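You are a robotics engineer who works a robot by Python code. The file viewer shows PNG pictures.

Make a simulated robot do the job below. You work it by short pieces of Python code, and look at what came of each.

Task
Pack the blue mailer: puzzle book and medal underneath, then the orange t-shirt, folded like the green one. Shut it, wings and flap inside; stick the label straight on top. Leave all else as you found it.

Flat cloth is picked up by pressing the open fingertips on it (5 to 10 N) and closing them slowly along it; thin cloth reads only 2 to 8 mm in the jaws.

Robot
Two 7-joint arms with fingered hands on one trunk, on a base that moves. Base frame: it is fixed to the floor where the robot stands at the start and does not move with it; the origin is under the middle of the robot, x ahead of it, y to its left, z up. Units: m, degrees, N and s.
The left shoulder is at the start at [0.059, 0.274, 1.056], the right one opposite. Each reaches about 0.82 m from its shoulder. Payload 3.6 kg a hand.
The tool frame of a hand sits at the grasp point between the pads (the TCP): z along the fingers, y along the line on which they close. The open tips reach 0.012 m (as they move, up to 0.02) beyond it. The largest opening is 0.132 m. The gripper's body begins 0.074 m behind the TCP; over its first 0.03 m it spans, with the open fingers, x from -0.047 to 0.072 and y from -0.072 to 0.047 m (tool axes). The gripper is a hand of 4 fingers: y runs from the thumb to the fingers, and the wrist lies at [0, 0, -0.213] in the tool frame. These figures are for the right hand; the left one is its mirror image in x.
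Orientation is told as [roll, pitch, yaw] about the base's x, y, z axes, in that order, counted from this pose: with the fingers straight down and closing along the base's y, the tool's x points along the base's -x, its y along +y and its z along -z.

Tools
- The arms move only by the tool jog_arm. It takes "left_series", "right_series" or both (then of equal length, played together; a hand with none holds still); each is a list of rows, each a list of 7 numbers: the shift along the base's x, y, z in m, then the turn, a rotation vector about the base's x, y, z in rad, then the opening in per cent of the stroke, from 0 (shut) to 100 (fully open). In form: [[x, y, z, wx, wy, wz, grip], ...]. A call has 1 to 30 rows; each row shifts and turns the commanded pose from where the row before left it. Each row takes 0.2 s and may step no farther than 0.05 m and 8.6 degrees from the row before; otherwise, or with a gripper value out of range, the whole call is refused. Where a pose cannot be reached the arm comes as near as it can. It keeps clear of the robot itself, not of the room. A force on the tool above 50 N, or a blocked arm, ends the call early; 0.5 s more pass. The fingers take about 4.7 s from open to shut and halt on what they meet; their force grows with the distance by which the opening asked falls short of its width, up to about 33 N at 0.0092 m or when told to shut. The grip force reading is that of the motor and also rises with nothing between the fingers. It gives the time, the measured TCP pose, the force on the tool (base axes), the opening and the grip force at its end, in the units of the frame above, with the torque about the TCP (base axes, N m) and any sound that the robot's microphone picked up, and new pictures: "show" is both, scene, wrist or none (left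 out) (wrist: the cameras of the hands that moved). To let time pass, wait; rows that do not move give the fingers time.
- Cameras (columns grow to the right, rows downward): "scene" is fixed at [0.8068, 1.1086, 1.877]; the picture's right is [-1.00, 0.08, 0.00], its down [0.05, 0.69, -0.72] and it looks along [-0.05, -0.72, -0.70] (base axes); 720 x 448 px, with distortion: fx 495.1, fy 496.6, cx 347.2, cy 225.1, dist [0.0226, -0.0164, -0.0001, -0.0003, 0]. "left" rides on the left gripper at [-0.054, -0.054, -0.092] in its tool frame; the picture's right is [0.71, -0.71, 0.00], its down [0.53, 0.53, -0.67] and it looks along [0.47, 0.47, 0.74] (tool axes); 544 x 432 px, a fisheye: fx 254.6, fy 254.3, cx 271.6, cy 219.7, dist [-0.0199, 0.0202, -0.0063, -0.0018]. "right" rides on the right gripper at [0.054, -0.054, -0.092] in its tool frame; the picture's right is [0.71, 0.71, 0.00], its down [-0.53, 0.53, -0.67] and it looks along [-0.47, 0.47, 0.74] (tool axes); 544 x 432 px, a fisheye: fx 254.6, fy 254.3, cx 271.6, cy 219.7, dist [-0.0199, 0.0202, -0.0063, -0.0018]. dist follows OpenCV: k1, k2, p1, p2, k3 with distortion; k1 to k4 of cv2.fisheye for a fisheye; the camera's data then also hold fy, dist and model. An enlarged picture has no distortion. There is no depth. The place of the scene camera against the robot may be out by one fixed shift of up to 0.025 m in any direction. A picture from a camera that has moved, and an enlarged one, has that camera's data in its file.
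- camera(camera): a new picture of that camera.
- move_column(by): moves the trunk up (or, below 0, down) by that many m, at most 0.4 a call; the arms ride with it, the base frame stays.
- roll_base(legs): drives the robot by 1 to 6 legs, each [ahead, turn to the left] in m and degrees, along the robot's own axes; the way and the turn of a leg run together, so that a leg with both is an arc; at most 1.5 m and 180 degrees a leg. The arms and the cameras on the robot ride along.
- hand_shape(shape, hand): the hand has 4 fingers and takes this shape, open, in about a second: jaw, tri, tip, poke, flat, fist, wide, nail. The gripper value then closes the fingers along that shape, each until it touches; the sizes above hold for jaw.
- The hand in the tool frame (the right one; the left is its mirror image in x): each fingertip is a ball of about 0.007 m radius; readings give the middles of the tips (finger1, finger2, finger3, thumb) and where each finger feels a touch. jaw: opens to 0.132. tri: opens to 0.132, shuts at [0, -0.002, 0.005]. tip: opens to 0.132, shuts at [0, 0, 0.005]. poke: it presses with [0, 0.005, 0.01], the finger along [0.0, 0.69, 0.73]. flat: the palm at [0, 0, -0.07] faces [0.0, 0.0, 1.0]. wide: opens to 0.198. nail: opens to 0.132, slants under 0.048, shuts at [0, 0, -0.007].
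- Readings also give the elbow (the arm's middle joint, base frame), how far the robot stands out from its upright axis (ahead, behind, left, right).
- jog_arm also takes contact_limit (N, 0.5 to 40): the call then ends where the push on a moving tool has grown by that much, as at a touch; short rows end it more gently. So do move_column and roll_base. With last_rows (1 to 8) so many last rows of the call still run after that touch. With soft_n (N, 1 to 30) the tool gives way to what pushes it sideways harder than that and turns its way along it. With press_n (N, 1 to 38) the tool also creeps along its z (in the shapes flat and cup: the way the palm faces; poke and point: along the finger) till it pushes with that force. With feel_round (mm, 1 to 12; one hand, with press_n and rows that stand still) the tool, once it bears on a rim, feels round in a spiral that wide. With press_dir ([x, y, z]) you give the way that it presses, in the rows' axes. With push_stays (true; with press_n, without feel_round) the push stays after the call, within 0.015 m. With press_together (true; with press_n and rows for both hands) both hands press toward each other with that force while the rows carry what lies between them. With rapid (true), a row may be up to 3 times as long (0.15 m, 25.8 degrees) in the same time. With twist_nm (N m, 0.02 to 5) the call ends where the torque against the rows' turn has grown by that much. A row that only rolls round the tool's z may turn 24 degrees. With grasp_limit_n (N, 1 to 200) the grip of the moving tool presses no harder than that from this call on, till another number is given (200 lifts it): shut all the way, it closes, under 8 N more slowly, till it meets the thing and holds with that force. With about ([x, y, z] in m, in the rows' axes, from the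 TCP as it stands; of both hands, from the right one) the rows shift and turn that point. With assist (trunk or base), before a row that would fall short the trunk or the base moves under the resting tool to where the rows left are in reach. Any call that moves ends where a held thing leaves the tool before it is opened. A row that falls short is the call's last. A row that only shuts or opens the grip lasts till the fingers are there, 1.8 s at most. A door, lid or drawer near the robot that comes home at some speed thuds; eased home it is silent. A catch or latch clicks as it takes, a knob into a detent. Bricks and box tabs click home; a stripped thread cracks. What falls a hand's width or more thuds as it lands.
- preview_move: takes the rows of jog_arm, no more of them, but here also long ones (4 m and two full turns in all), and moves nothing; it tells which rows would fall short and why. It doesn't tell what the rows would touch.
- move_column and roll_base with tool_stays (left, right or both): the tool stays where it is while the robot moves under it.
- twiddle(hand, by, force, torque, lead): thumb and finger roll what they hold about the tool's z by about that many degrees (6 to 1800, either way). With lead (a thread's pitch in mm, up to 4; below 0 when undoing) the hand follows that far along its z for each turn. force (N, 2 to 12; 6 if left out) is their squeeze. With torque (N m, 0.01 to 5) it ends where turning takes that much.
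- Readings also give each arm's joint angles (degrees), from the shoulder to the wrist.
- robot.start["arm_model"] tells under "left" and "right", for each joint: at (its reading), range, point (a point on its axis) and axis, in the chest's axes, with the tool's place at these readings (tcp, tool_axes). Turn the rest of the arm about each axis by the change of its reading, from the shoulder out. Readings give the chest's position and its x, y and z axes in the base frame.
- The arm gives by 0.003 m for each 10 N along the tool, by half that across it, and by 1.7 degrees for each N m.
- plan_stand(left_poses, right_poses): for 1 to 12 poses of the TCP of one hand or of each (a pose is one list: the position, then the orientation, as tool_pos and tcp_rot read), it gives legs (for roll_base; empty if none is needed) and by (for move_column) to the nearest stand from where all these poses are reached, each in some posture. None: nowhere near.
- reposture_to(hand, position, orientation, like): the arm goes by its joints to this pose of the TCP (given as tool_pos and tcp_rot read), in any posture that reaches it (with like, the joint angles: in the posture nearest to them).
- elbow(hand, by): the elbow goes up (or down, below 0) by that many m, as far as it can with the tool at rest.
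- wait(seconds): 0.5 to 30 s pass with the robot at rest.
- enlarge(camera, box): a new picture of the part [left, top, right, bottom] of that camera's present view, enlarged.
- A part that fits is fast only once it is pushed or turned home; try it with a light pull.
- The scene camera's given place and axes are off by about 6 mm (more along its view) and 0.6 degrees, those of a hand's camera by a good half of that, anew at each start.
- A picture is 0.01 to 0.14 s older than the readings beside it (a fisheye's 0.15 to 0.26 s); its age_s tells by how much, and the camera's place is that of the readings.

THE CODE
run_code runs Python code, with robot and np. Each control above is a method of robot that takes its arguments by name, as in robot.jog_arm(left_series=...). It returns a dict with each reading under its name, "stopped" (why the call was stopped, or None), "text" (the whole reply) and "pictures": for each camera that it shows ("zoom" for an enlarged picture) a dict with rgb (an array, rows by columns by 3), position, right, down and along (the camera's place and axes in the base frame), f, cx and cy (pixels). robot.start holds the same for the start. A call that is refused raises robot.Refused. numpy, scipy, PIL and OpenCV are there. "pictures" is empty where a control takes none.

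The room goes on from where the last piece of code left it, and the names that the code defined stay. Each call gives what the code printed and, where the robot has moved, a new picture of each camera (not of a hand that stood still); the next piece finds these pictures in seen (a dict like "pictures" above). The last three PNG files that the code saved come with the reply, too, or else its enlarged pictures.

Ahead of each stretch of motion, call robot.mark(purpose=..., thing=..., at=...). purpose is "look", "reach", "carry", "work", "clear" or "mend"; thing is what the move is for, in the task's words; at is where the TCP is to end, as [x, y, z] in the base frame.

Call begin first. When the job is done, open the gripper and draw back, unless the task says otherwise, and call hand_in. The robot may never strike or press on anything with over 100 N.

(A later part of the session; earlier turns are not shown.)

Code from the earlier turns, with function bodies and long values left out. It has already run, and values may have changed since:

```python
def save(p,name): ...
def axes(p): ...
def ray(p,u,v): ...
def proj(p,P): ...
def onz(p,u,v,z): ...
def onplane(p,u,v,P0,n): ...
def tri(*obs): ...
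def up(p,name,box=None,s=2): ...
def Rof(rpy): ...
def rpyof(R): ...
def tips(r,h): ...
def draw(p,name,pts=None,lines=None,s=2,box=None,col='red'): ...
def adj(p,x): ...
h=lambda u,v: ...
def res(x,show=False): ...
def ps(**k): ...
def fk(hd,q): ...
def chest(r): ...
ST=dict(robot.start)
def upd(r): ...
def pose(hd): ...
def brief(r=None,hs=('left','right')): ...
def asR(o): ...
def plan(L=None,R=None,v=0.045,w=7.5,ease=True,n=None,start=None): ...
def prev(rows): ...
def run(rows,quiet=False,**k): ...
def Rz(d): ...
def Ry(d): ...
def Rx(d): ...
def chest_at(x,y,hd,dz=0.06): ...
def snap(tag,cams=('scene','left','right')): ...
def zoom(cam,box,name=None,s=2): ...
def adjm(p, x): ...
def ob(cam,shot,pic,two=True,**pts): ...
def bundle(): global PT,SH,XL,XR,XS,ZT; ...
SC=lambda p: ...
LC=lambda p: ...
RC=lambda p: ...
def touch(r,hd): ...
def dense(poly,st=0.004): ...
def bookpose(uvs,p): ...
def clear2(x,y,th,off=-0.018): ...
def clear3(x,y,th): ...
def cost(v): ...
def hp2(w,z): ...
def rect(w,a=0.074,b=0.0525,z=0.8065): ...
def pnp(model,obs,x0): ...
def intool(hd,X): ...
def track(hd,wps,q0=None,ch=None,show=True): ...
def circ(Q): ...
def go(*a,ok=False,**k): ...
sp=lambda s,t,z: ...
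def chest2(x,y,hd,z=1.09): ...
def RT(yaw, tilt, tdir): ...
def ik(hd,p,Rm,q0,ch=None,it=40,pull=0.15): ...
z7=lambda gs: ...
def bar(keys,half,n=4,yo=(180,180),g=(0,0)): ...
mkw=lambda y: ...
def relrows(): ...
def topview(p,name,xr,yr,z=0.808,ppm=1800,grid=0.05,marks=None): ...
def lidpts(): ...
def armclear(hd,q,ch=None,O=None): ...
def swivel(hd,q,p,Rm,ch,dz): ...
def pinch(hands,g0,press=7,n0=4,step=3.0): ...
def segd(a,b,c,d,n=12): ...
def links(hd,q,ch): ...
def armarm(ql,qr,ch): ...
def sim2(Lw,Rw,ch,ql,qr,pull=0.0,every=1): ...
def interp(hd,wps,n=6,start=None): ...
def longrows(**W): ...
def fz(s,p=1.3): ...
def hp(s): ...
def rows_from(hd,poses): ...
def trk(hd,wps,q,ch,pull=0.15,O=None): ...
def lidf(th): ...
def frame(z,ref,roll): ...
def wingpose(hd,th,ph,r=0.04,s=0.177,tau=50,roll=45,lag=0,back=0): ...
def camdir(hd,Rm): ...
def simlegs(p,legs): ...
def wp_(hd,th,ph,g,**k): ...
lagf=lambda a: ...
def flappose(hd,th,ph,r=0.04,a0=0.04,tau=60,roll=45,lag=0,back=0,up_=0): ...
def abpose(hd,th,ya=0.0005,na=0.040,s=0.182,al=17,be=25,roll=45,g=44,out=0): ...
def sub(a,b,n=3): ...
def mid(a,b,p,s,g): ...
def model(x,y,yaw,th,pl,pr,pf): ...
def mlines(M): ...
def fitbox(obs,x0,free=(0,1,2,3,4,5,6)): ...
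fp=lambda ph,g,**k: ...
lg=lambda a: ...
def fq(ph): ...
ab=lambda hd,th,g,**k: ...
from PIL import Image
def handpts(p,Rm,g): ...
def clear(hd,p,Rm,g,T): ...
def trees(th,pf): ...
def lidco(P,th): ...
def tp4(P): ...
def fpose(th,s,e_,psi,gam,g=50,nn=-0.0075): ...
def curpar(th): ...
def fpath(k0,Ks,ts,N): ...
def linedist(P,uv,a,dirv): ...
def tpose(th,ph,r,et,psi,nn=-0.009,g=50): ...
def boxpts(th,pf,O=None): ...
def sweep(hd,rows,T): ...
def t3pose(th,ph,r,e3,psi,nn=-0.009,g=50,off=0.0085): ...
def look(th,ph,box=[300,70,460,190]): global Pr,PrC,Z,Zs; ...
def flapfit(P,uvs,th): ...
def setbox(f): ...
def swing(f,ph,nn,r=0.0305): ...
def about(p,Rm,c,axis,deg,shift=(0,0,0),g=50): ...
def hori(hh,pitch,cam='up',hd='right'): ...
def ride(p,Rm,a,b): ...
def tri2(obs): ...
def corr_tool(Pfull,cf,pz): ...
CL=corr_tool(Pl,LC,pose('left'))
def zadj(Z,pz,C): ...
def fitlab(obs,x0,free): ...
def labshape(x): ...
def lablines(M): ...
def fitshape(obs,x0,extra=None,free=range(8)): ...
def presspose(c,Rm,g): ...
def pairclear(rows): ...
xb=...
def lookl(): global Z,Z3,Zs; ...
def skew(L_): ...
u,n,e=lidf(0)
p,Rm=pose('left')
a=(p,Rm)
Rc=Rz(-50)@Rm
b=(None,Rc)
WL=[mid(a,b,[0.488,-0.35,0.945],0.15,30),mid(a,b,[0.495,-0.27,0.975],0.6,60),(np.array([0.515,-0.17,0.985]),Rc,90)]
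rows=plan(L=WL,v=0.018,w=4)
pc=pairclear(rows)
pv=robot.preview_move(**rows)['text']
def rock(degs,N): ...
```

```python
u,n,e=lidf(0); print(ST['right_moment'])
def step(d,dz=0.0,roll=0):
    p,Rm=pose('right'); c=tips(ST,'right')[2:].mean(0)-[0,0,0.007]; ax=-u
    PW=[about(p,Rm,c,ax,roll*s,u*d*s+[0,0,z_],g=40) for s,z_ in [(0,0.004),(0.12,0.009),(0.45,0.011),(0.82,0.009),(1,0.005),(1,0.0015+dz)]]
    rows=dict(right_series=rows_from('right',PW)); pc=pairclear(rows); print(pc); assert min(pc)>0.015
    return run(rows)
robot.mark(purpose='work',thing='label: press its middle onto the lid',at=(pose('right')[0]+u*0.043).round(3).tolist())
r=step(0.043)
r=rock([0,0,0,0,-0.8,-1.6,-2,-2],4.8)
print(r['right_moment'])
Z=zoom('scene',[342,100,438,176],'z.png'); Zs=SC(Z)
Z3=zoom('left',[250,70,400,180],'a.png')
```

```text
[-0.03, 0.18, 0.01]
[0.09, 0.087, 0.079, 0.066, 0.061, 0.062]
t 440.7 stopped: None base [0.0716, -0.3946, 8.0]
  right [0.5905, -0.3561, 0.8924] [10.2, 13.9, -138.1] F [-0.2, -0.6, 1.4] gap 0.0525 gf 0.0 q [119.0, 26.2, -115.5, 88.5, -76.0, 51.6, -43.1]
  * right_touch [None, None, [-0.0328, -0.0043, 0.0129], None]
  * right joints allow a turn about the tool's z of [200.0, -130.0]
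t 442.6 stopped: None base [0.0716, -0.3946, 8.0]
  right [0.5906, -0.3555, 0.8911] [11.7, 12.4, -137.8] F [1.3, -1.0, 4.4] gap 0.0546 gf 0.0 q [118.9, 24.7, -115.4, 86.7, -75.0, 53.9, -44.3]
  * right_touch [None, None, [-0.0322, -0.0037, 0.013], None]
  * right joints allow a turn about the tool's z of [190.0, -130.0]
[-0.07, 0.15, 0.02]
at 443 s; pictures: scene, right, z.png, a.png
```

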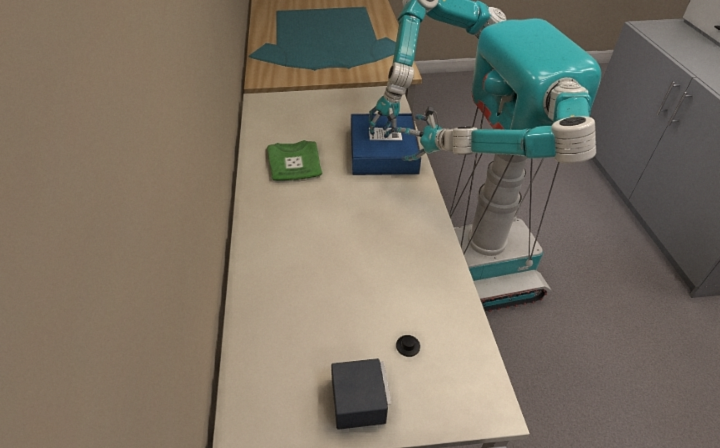

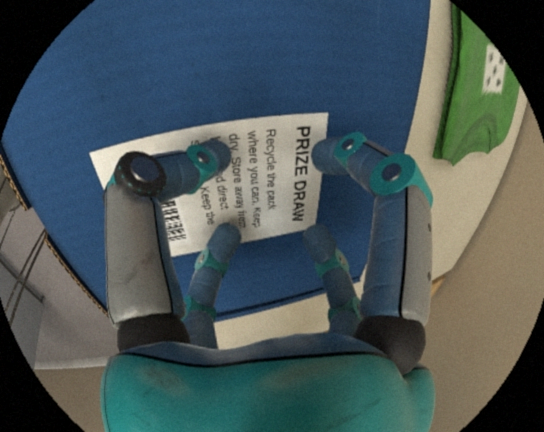

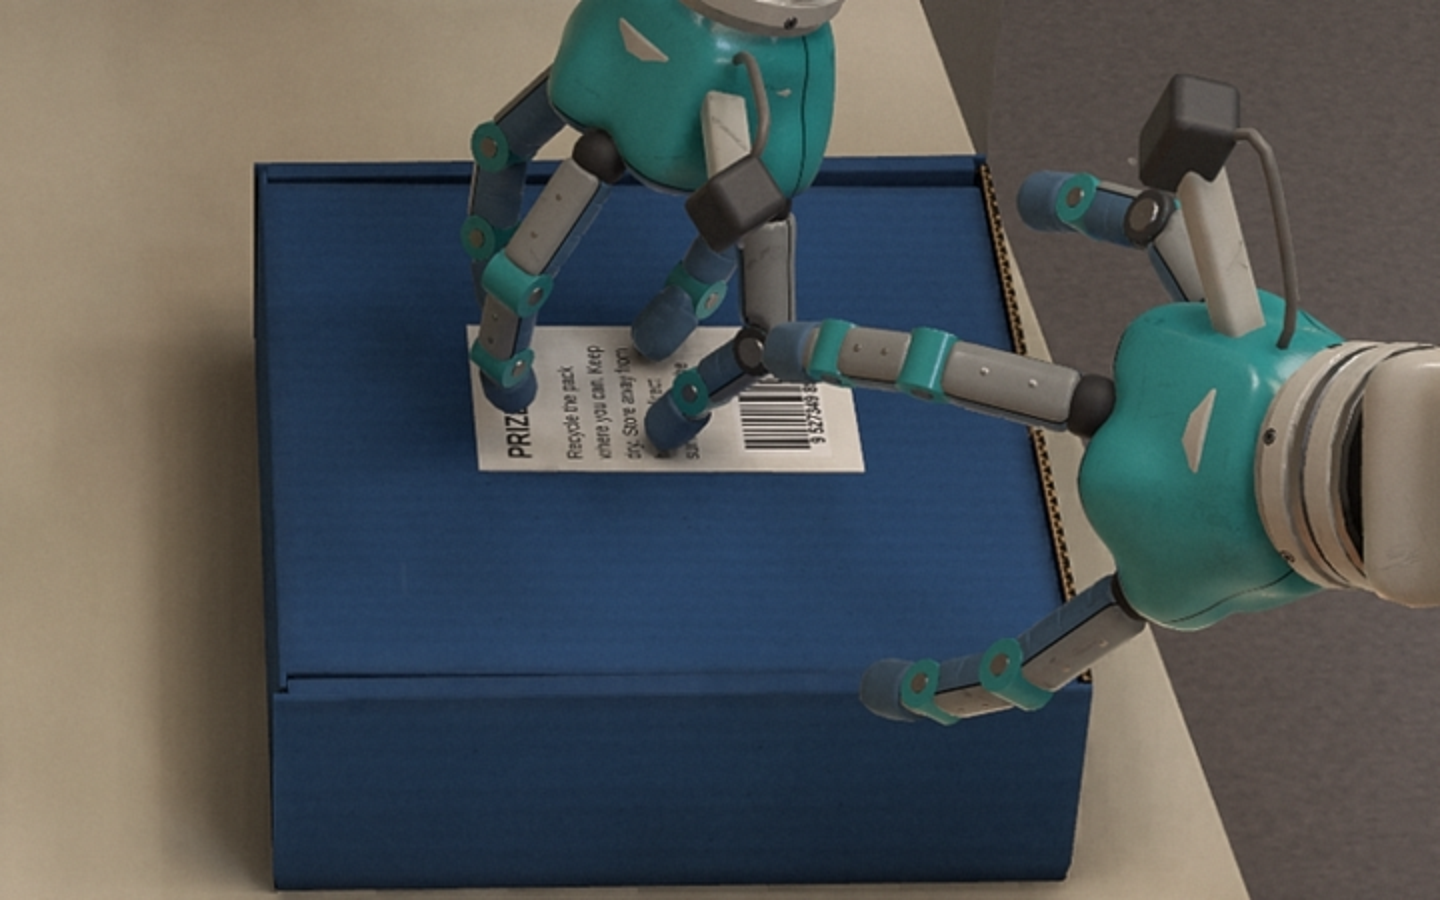

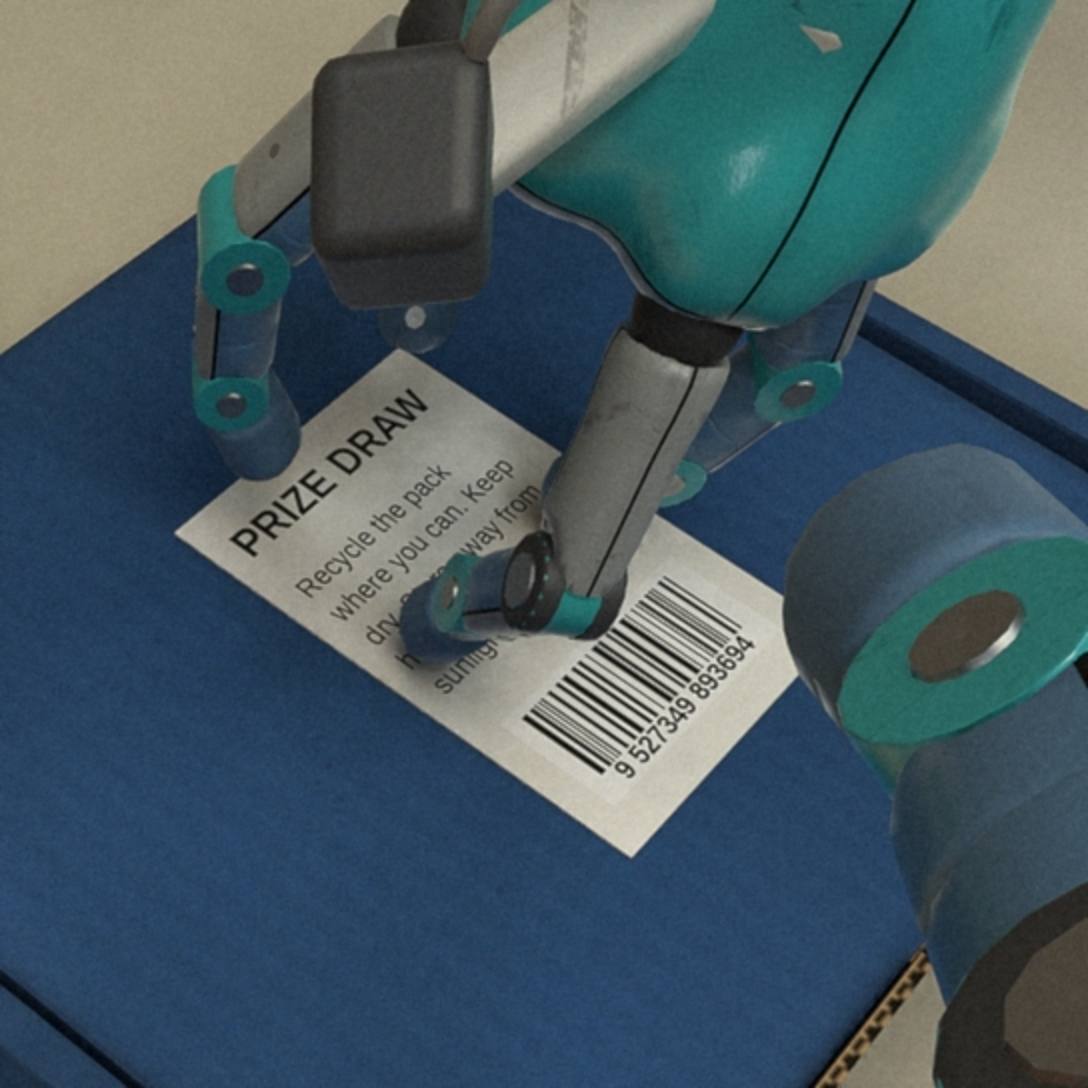

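```python
r=rock([-1,-2,-2.8,-2.8,-2.8],4.3); print(r['right_moment'])
if r.get('right_touch') and r['right_touch'][3]:
    robot.mark(purpose='work',thing='label: press its near end onto the lid',at=(pose('right')[0]+u*0.039).round(3).tolist())
    r=step(0.039,dz=-0.0008)
    r=rock([0,0,0,0],3.4); print(r['right_moment'])
Z=zoom('scene',[342,100,438,176],'z.png'); Zs=SC(Z)
```

```text
t 444.1 stopped: None base [0.0715, -0.3946, 8.0]
  right [0.5899, -0.354, 0.8919] [13.4, 10.7, -137.3] F [-0.6, 0.1, 5.3] gap 0.0528 gf 0.1 q [119.0, 23.0, -115.2, 84.7, -74.0, 56.4, -45.6]
  * left_mean force [0.1, 0.36, 0.21]
  * right_mean force [-0.55, 0.33, 5.11]
  * right_touch [None, None, None, [-0.0038, -0.0351, 0.0129]]
  * right joints allow a turn about the tool's z of [170.0, -120.0]
[0.16, 0.2, 0.02]
[0.059, 0.054, 0.043, 0.034, 0.032, 0.034]
t 445.6 stopped: None base [0.0716, -0.3946, 8.0]
  right [0.5514, -0.3523, 0.8912] [14.0, 10.7, -137.2] F [0.4, 0.1, 1.7] gap 0.0542 gf 0.1 q [122.3, 22.9, -115.4, 93.0, -76.1, 55.3, -37.1]
  * right_touch [None, None, None, [-0.0038, -0.0355, 0.0123]]
  * right joints allow a turn about the tool's z of [170.0, -130.0]
t 446.8 stopped: None base [0.0715, -0.3946, 8.0]
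  right [0.551, -0.3518, 0.8911] [13.6, 10.5, -137.2] F [-1.1, -0.5, 4.1] gap 0.0528 gf 0.0 q [122.0, 23.0, -115.1, 92.8, -75.8, 55.3, -37.6]
  * left_mean force [-0.03, 0.34, -0.04]
  * right_mean force [-0.4, -0.29, 3.17]
  * right_touch [None, None, None, [-0.0042, -0.0357, 0.0115]]
  * right joints allow a turn about the tool's z of [170.0, -130.0]
[0.11, 0.13, 0.03]
at 447 s; pictures: scene, right, z.png
```

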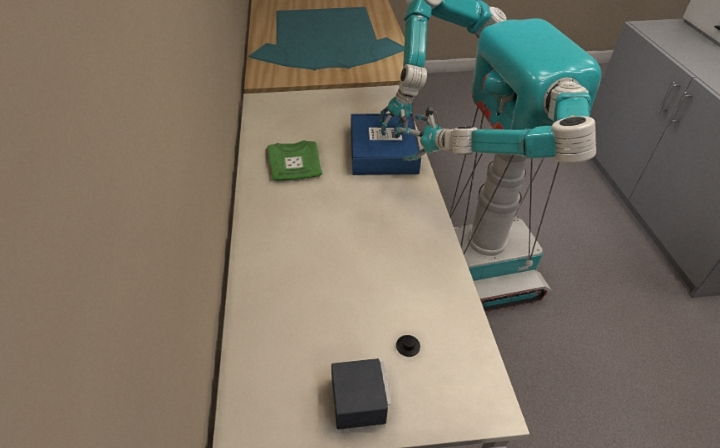

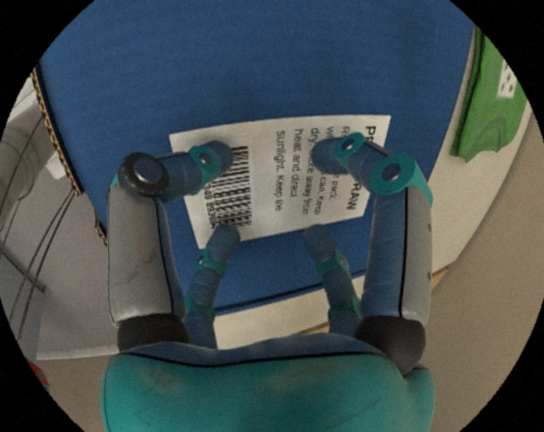

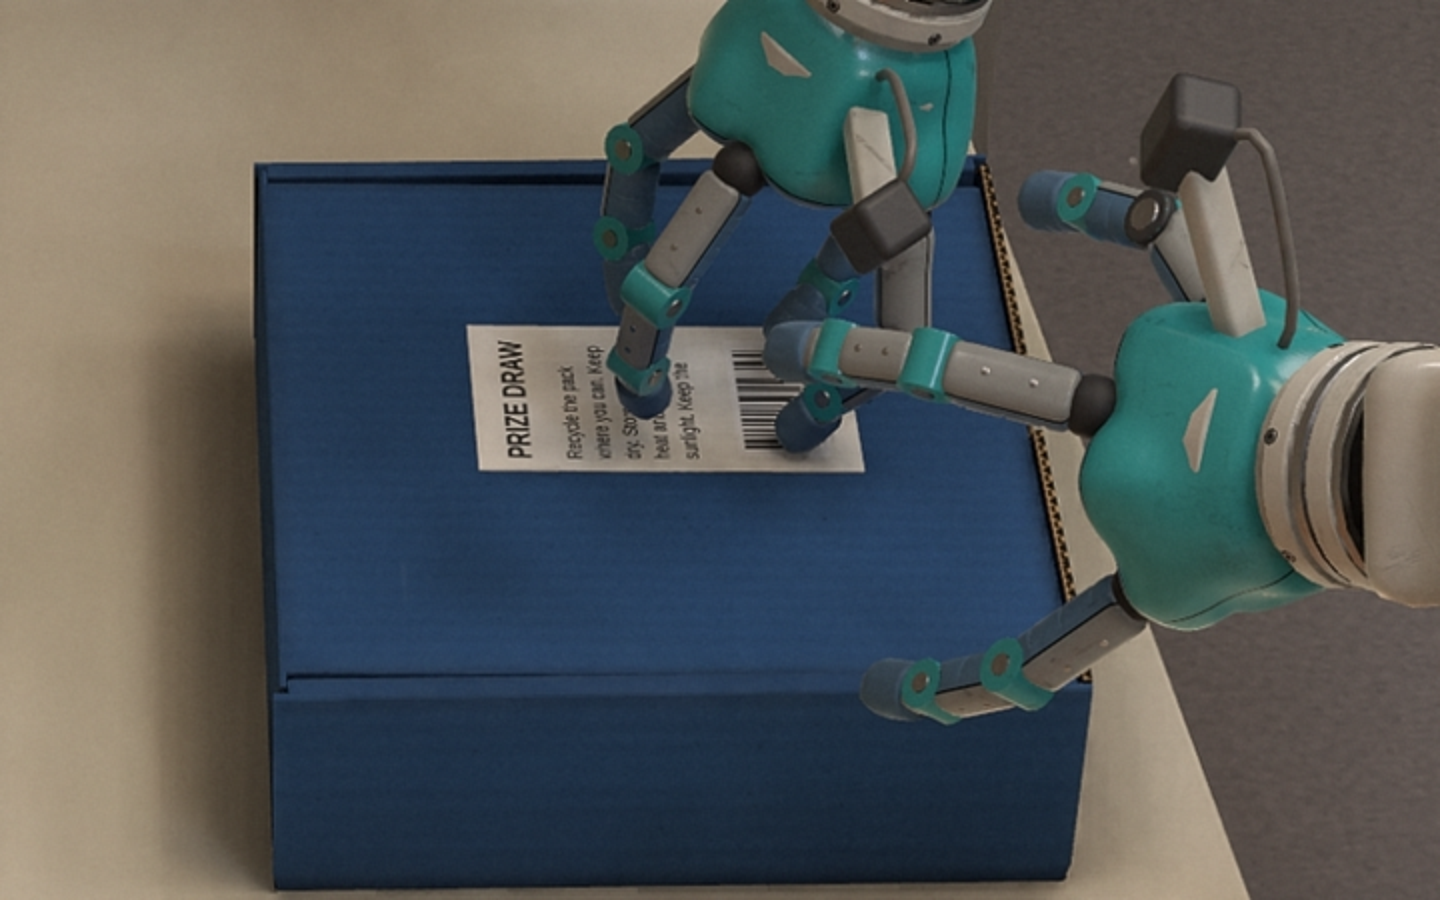

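```python
r=rock([1.3,2.6,3.9,4.8,4.8,4.8,4.8],4.0); print(r['right_moment'])
Z=zoom('scene',[342,100,438,176],'z.png'); Zs=SC(Z)
```

```text
t 448.7 stopped: None base [0.0715, -0.3946, 8.0]
  right [0.5512, -0.3544, 0.8901] [10.4, 13.4, -138.3] F [0.1, -1.9, 5.5] gap 0.0528 gf 0.1 q [121.7, 25.9, -115.4, 96.1, -78.4, 51.0, -34.8]
  * left_mean force [-0.04, 0.4, -0.01]
  * right_mean force [0.47, -1.66, 4.23]
  * right_touch [None, None, [-0.0313, -0.0039, 0.0125], None]
  * right joints allow a turn about the tool's z of [210.0, -140.0]
[-0.13, 0.19, 0.03]
at 449 s; pictures: scene, right, z.png
```

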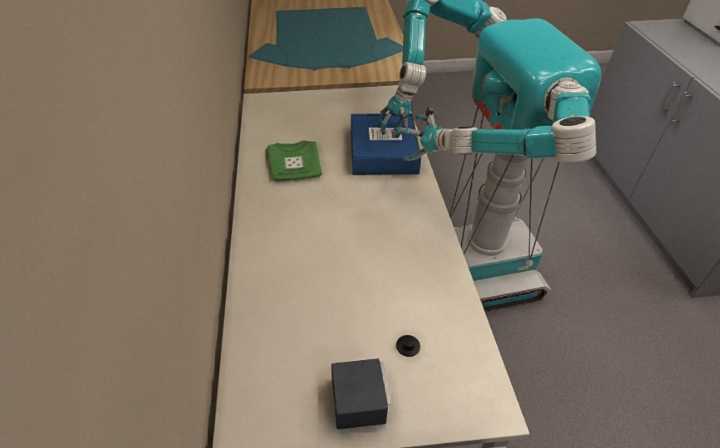

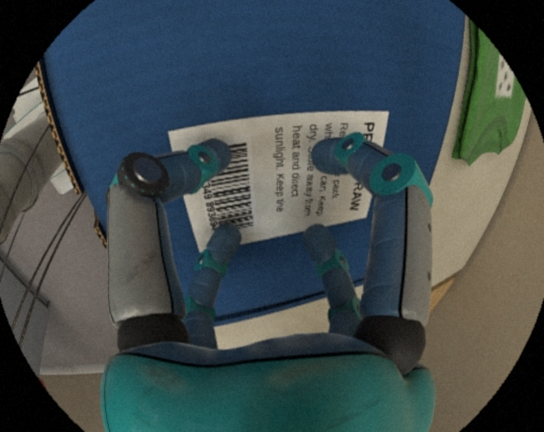

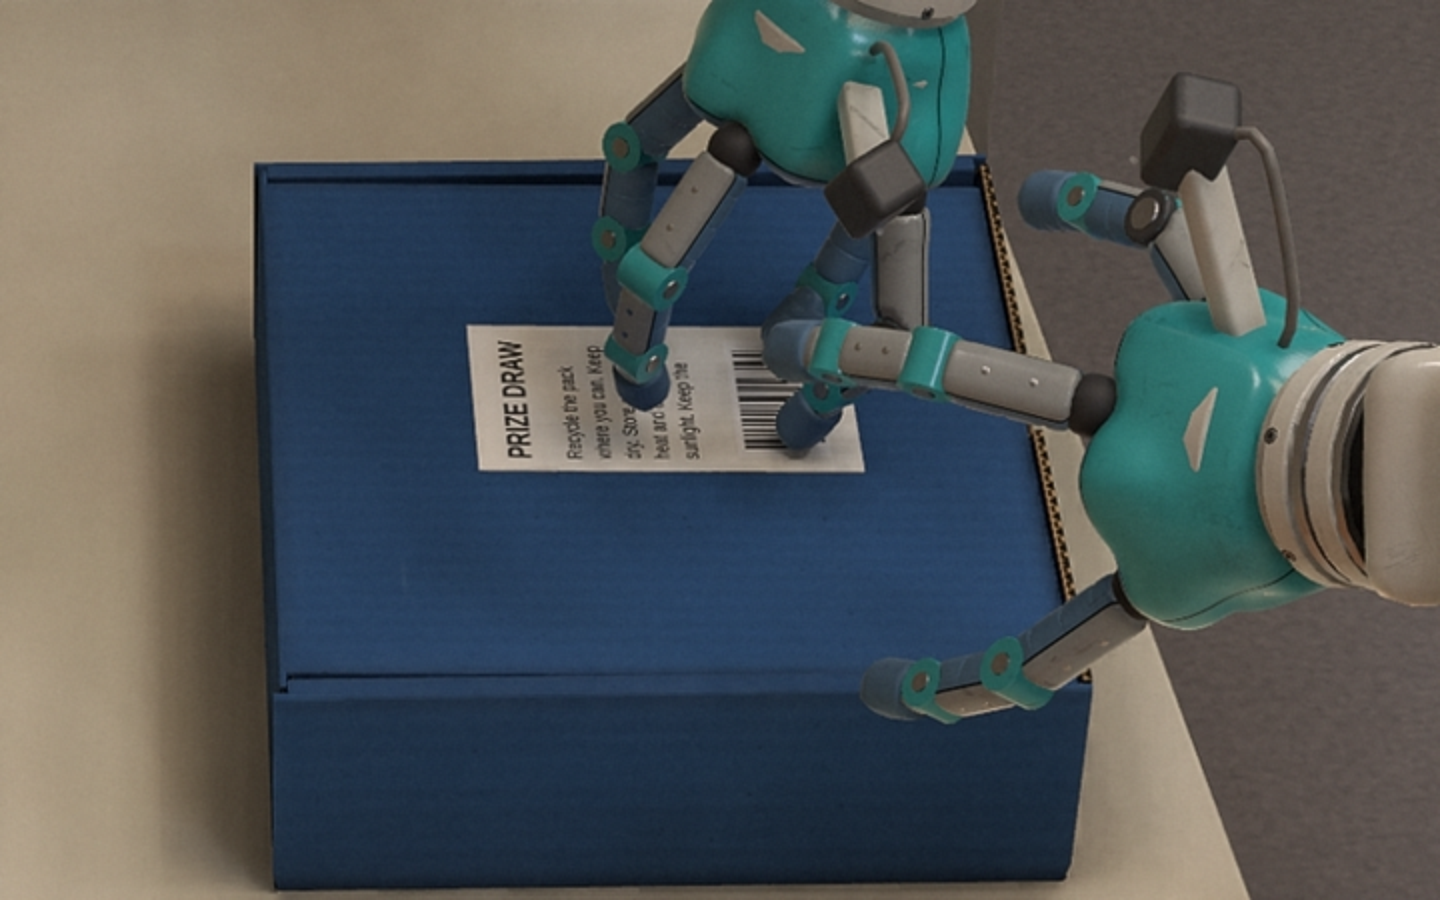

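```python
p,Rm=pose('right')
WR=[(p+[0,-0.004,0.022],Rm,42),(p+[-0.012,-0.08,0.075],Rm,68),(np.array([0.50,-0.57,1.0]),Rm,100)]
rows=plan(R=WR,v=0.019); pc=pairclear(rows); print(pc); o=sweep('right',rows,trees(-1,90))
pv=robot.preview_move(**rows)['text']; print(pv)
if pv.startswith('every') and min(pc)>0.015:
    robot.mark(purpose='clear',thing='label and blue mailer',at=[0.50,-0.57,1.0])
    r=run(rows)
    Z=zoom('scene',[342,100,438,176],'z.png'); Zs=SC(Z)
    Z3=zadj(zoom('left',[170,70,430,290],'a.png'),pose('left'),CL)
```

```text
[0.036, 0.034, 0.039, 0.051, 0.067, 0.085, 0.103, 0.119, 0.135, 0.152, 0.169, 0.186, 0.204, 0.222, 0.237, 0.244]
lid [0.007, 0.0211, 0.0336, 0.0446, 0.0544, 0.0627, 0.0694, 0.0758, 0.0837, 0.089, 0.0938, 0.098, 0.1018, 0.1067, 0.1117, 0.1142]
zmin [0.878, 0.892, 0.905, 0.916, 0.925, 0.934, 0.94, 0.946, 0.951, 0.956, 0.961, 0.965, 0.968, 0.97, 0.971, 0.971]
every row is in reach
right fingertips at the last pose, as now bent (base frame): [[0.526, -0.548, 1.002], [0.523, -0.596, 0.999], [0.478, -0.591, 0.986], [0.481, -0.544, 0.987]]
t 452.3 stopped: None base [0.0716, -0.3946, 8.0]
  right [0.5, -0.5701, 0.9985] [10.4, 13.9, -137.9] F [0.5, -0.3, -0.6] gap 0.1319 gf 0.0 q [137.9, 72.4, -122.6, 131.1, -79.4, 58.6, -48.1]
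  * right joints allow a turn about the tool's z of [220.0, -120.0]
at 452 s; pictures: scene, right, z.png, a.png
```

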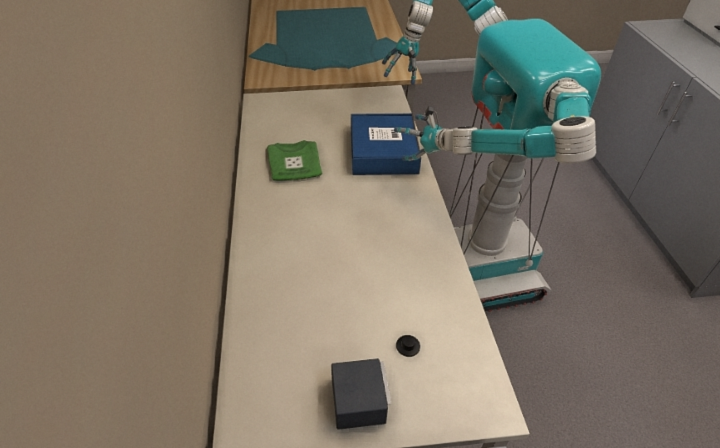

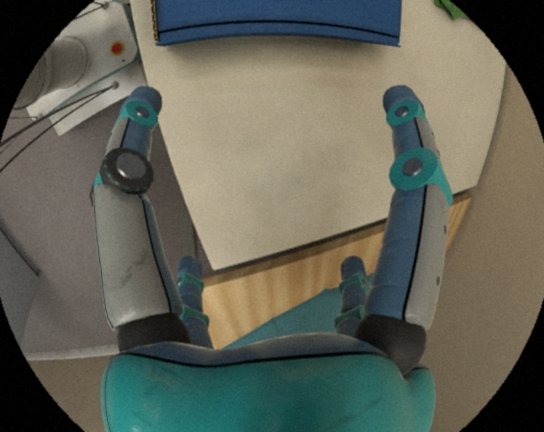

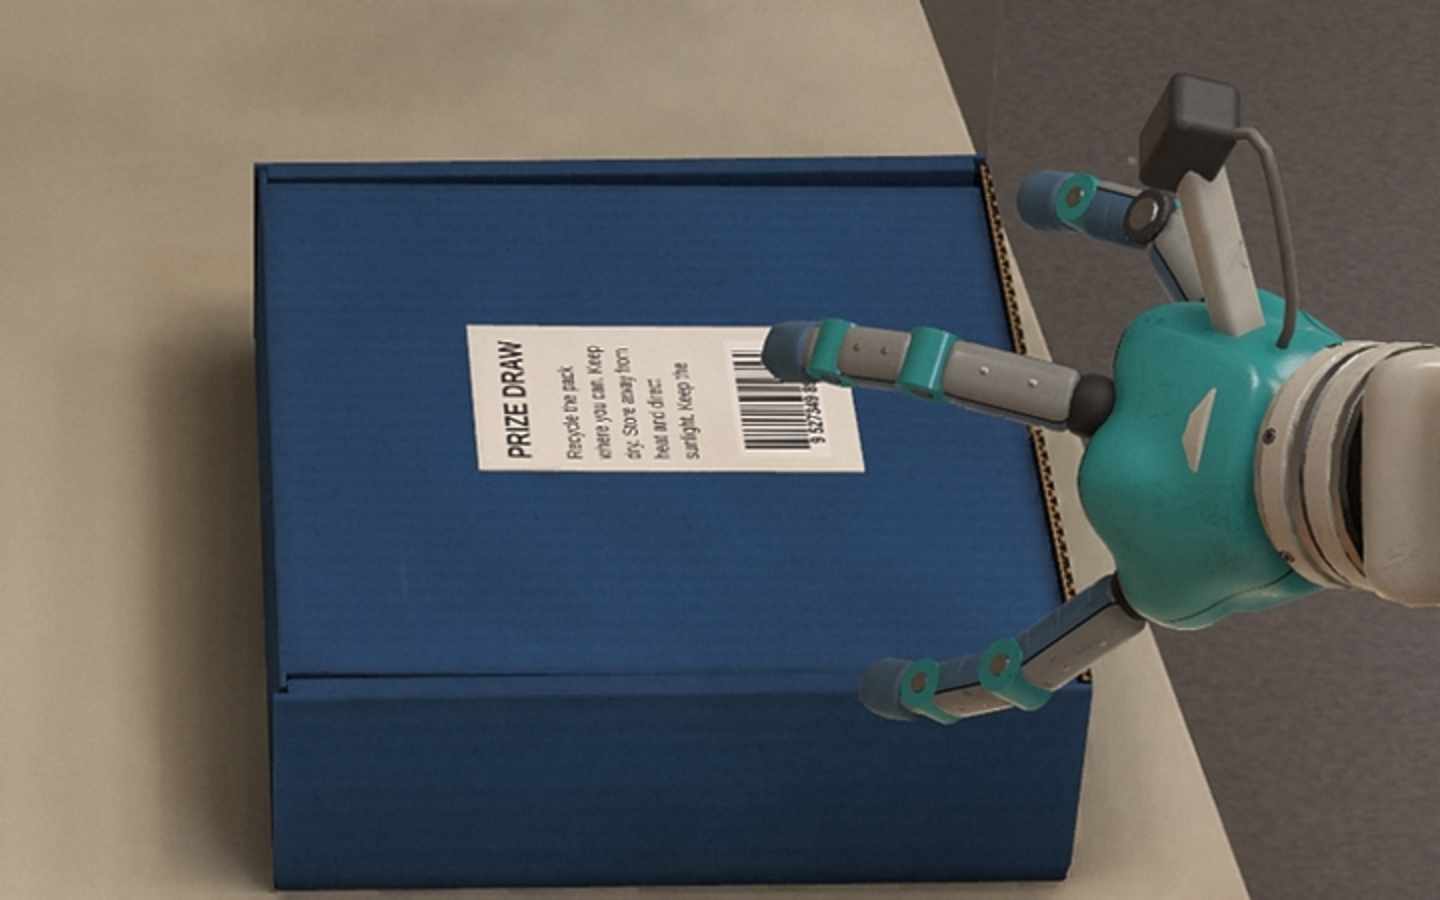

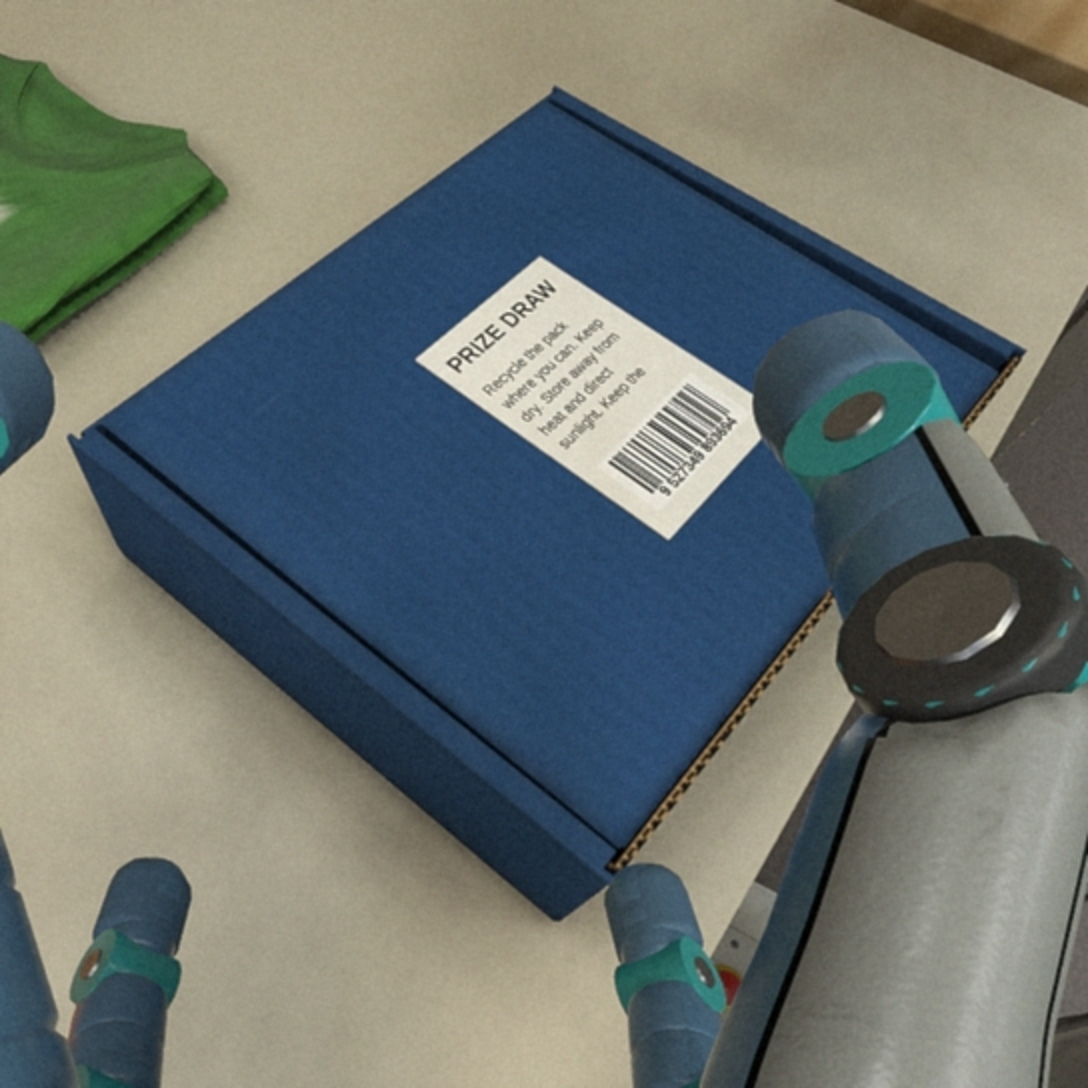

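```python
sk=skew([('left',Z3,(415,359),(541,256),(69,437),(557,86)),('scene',Zs,(479,470),(467,325),(272,699),(255,164))])
A=onz(Z3,*h(415,359),0.873);B=onz(Z3,*h(669,540),0.871);C=onz(Z3,*h(557,86),0.874);D=onz(Z3,*h(1025,353),0.874)
ang=lambda d:np.degrees(np.arctan2(d[1],d[0])); print('long side skew',round(ang(A-B)-ang(C-D),2))
r=upd(robot.wait(seconds=4)); brief(r)
Zb=zoom('scene',[342,100,438,176]); print('change in lid picture',np.abs(Zb['rgb'].astype(float)-Z['rgb']).mean().round(2))
up(Zb,'z.png')
now=robot.camera(camera='scene')['pictures']['scene']['rgb']; st=robot.start['pictures']['scene']['rgb']
Image.fromarray(np.hstack([st[:,200:540],now[:,200:540]])).resize((1360,896),Image.LANCZOS).save('c.png')
print(clear('left',*pose('left'),90,trees(-1,90)),clear('right',*pose('right'),100,trees(-1,90)))
```

```text
left rel [ 0.0613  0.     -0.0072] w 0.0762 skew -0.17
scene rel [ 0.0626  0.     -0.0092] w 0.0761 skew 0.19
long side skew 0.28
t 456.3 stopped: None base [0.0715, -0.3946, 8.0]
  left [0.5151, -0.1693, 0.9845] [-57.9, -37.5, 14.5] F [0.2, 0.5, 0.4] gap 0.1193 gf 0.0 q [93.6, 82.5, -100.7, 123.3, -14.9, 6.0, -115.7]
  right [0.5003, -0.5697, 0.9985] [10.4, 13.9, -138.0] F [0.7, -0.4, -0.5] gap 0.1319 gf 0.0 q [137.8, 72.3, -122.6, 131.0, -79.3, 58.6, -48.1]
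  * left_mean force [0.21, 0.42, 0.33]
  * right_mean force [0.63, -0.26, -0.57]
change in lid picture 1.51
{'lid': 0.0703, 'flap': 0.0724, 'wl': 0.071, 'wr': 0.2846, 'back': 0.183, 'front': 0.0634, 'sl': 0.0634, 'sr': 0.2926, 'zmin': 0.931} {'lid': 0.1128, 'flap': 0.1151, 'wl': 0.3134, 'wr': 0.1128, 'back': 0.1814, 'front': 0.106, 'sl': 0.321, 'sr': 0.1059, 'zmin': 0.969}
at 456 s; pictures: scene, z.png, c.png
```

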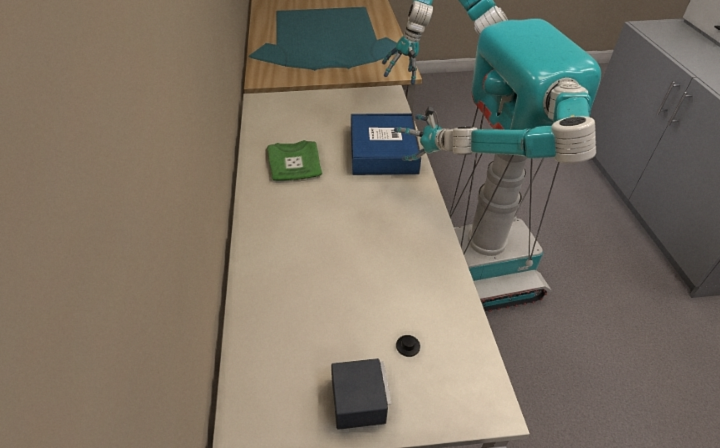

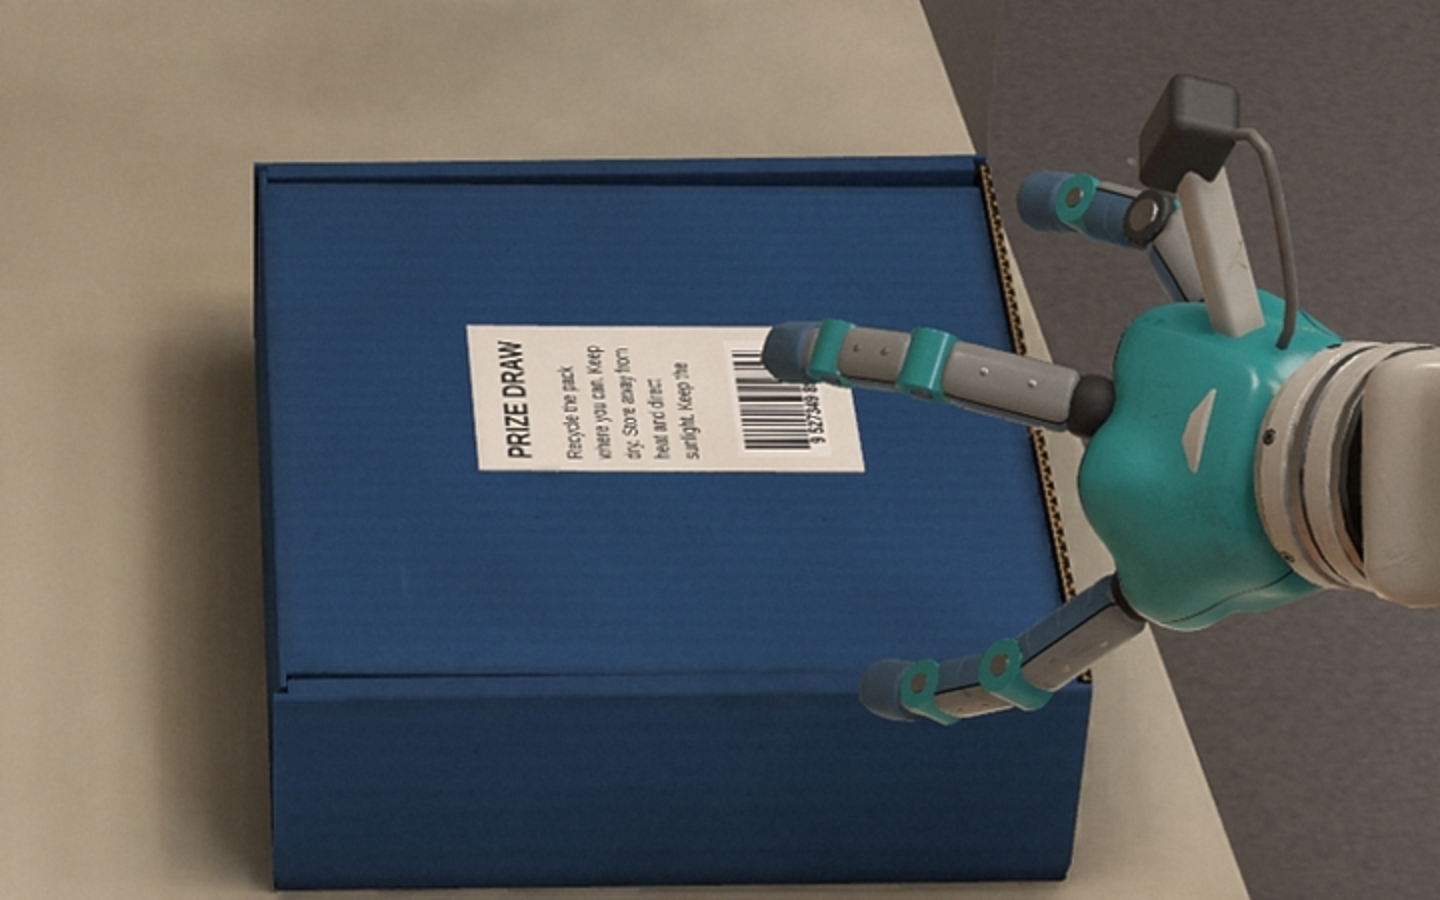

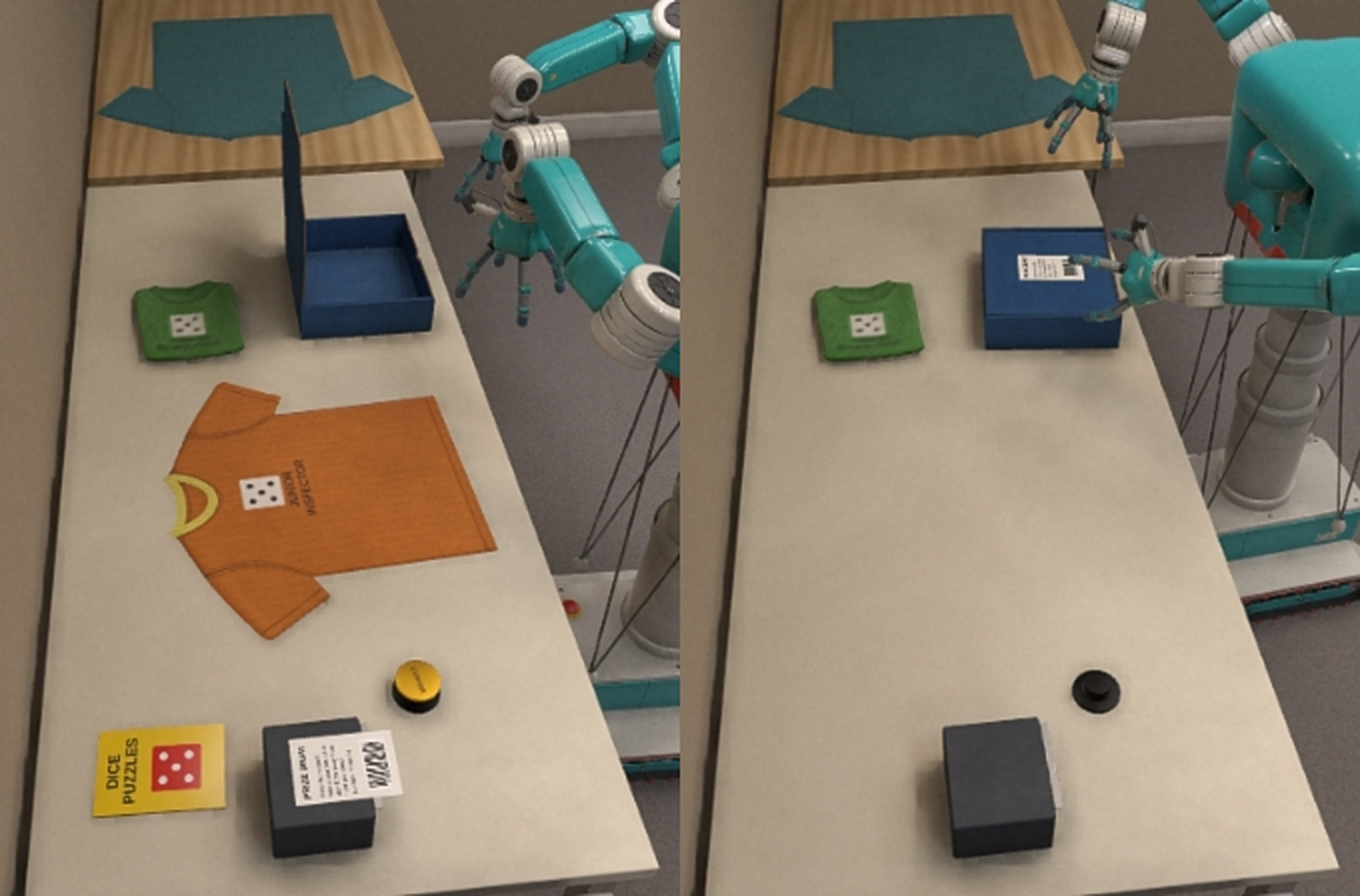

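```python
S0=SC(robot.start['pictures']['scene'])
x0_=fitbox([(S0,'BbL',(400+301,338)),(S0,'FbL',(400+431,330)),(S0,'FL',(400+434,297))],[0.70,-0.38,0,0,90,90,90],free=(0,1,2))
cen=lambda x:np.array(x[:2])-0.113*np.array([np.cos(np.radians(x[2])),np.sin(np.radians(x[2]))])
print('mailer moved',np.linalg.norm(cen(x0_)-cen(xb)).round(3),'turned',round(xb[2]-x0_[2],1))
p,Rm=pose('left'); W=[(np.array([0.50,-0.08,1.02]),Rz(-6)@Rm,100)]
rows=plan(L=W,v=0.025); pv=robot.preview_move(**rows)['text']; print(pv)
if pv.startswith('every'):
    robot.mark(purpose='clear',thing='blue mailer',at=[0.50,-0.08,1.02])
    r=run(rows)
    Z=zoom('scene',[342,100,438,176],'z.png')
```

```text
[ 0.7035 -0.3916  0.9232  0.     90.     90.     90.    ] [('BbL', np.float64(0.0)), ('FbL', np.float64(0.8)), ('FL', np.float64(0.7))]
mailer moved 0.048 turned -4.6
every row is in reach
left fingertips at the last pose, as now bent (base frame): [[0.554, -0.076, 1.059], [0.531, -0.045, 0.974], [0.45, -0.091, 0.978], [0.473, -0.123, 1.063]]
t 458.0 stopped: None base [0.0716, -0.3946, 8.0]
  left [0.5002, -0.0799, 1.0209] [-57.8, -37.8, 8.4] F [-0.1, 0.4, 0.1] gap 0.1316 gf 0.1 q [86.6, 94.3, -90.6, 113.6, -11.6, 32.8, -123.0]
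  * left joints allow a turn about the tool's z of [90.0, -330.0]
at 458 s; pictures: scene, left, z.png
```

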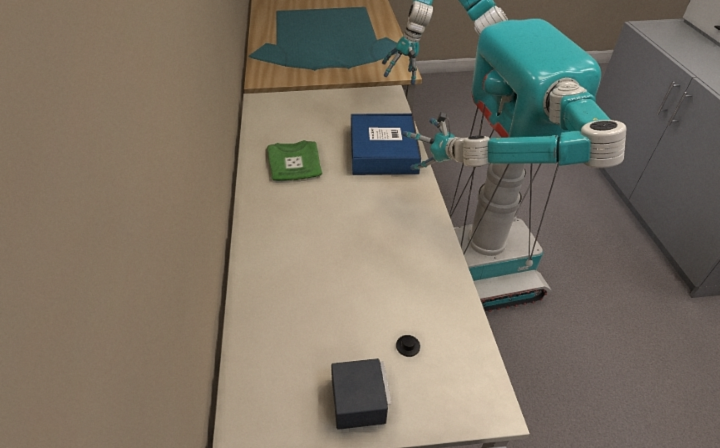

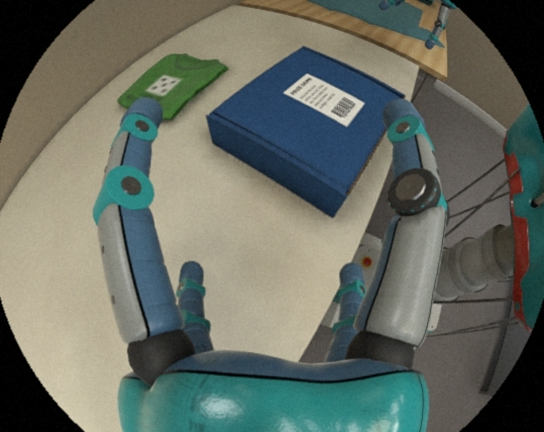

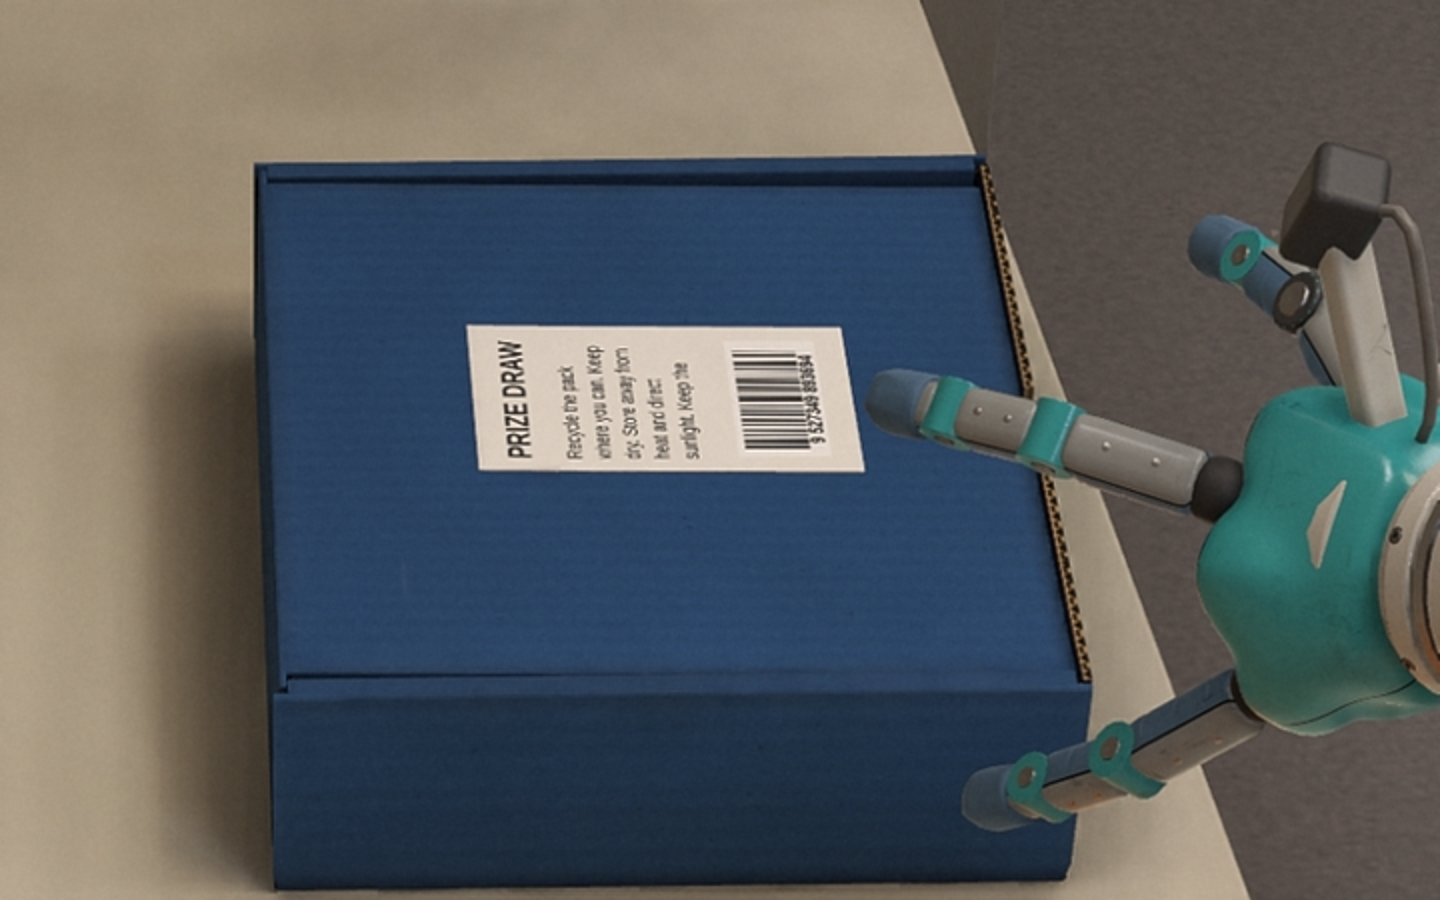

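```python
S1=SC(robot.camera(camera='scene')['pictures']['scene'])
bx=(335,95,430,185)
draw(S0,'a.png',lines=[[model(*x0_)[k] for k in('BR','BL','BbL','FbL','FL','BL')],[model(*x0_)[k] for k in('FL','FR','BR')]],s=10,box=bx)
draw(S1,'b.png',lines=[[model(*xb)[k] for k in('BR','BL','BbL','FbL','FL','BL')],[model(*xb)[k] for k in('FL','FR','BR')]],s=10,box=bx)
print(cen(x0_),cen(xb))
```

```text
[ 0.5905 -0.3934] [ 0.575  -0.3483]
at 458 s; pictures: a.png, b.png
```

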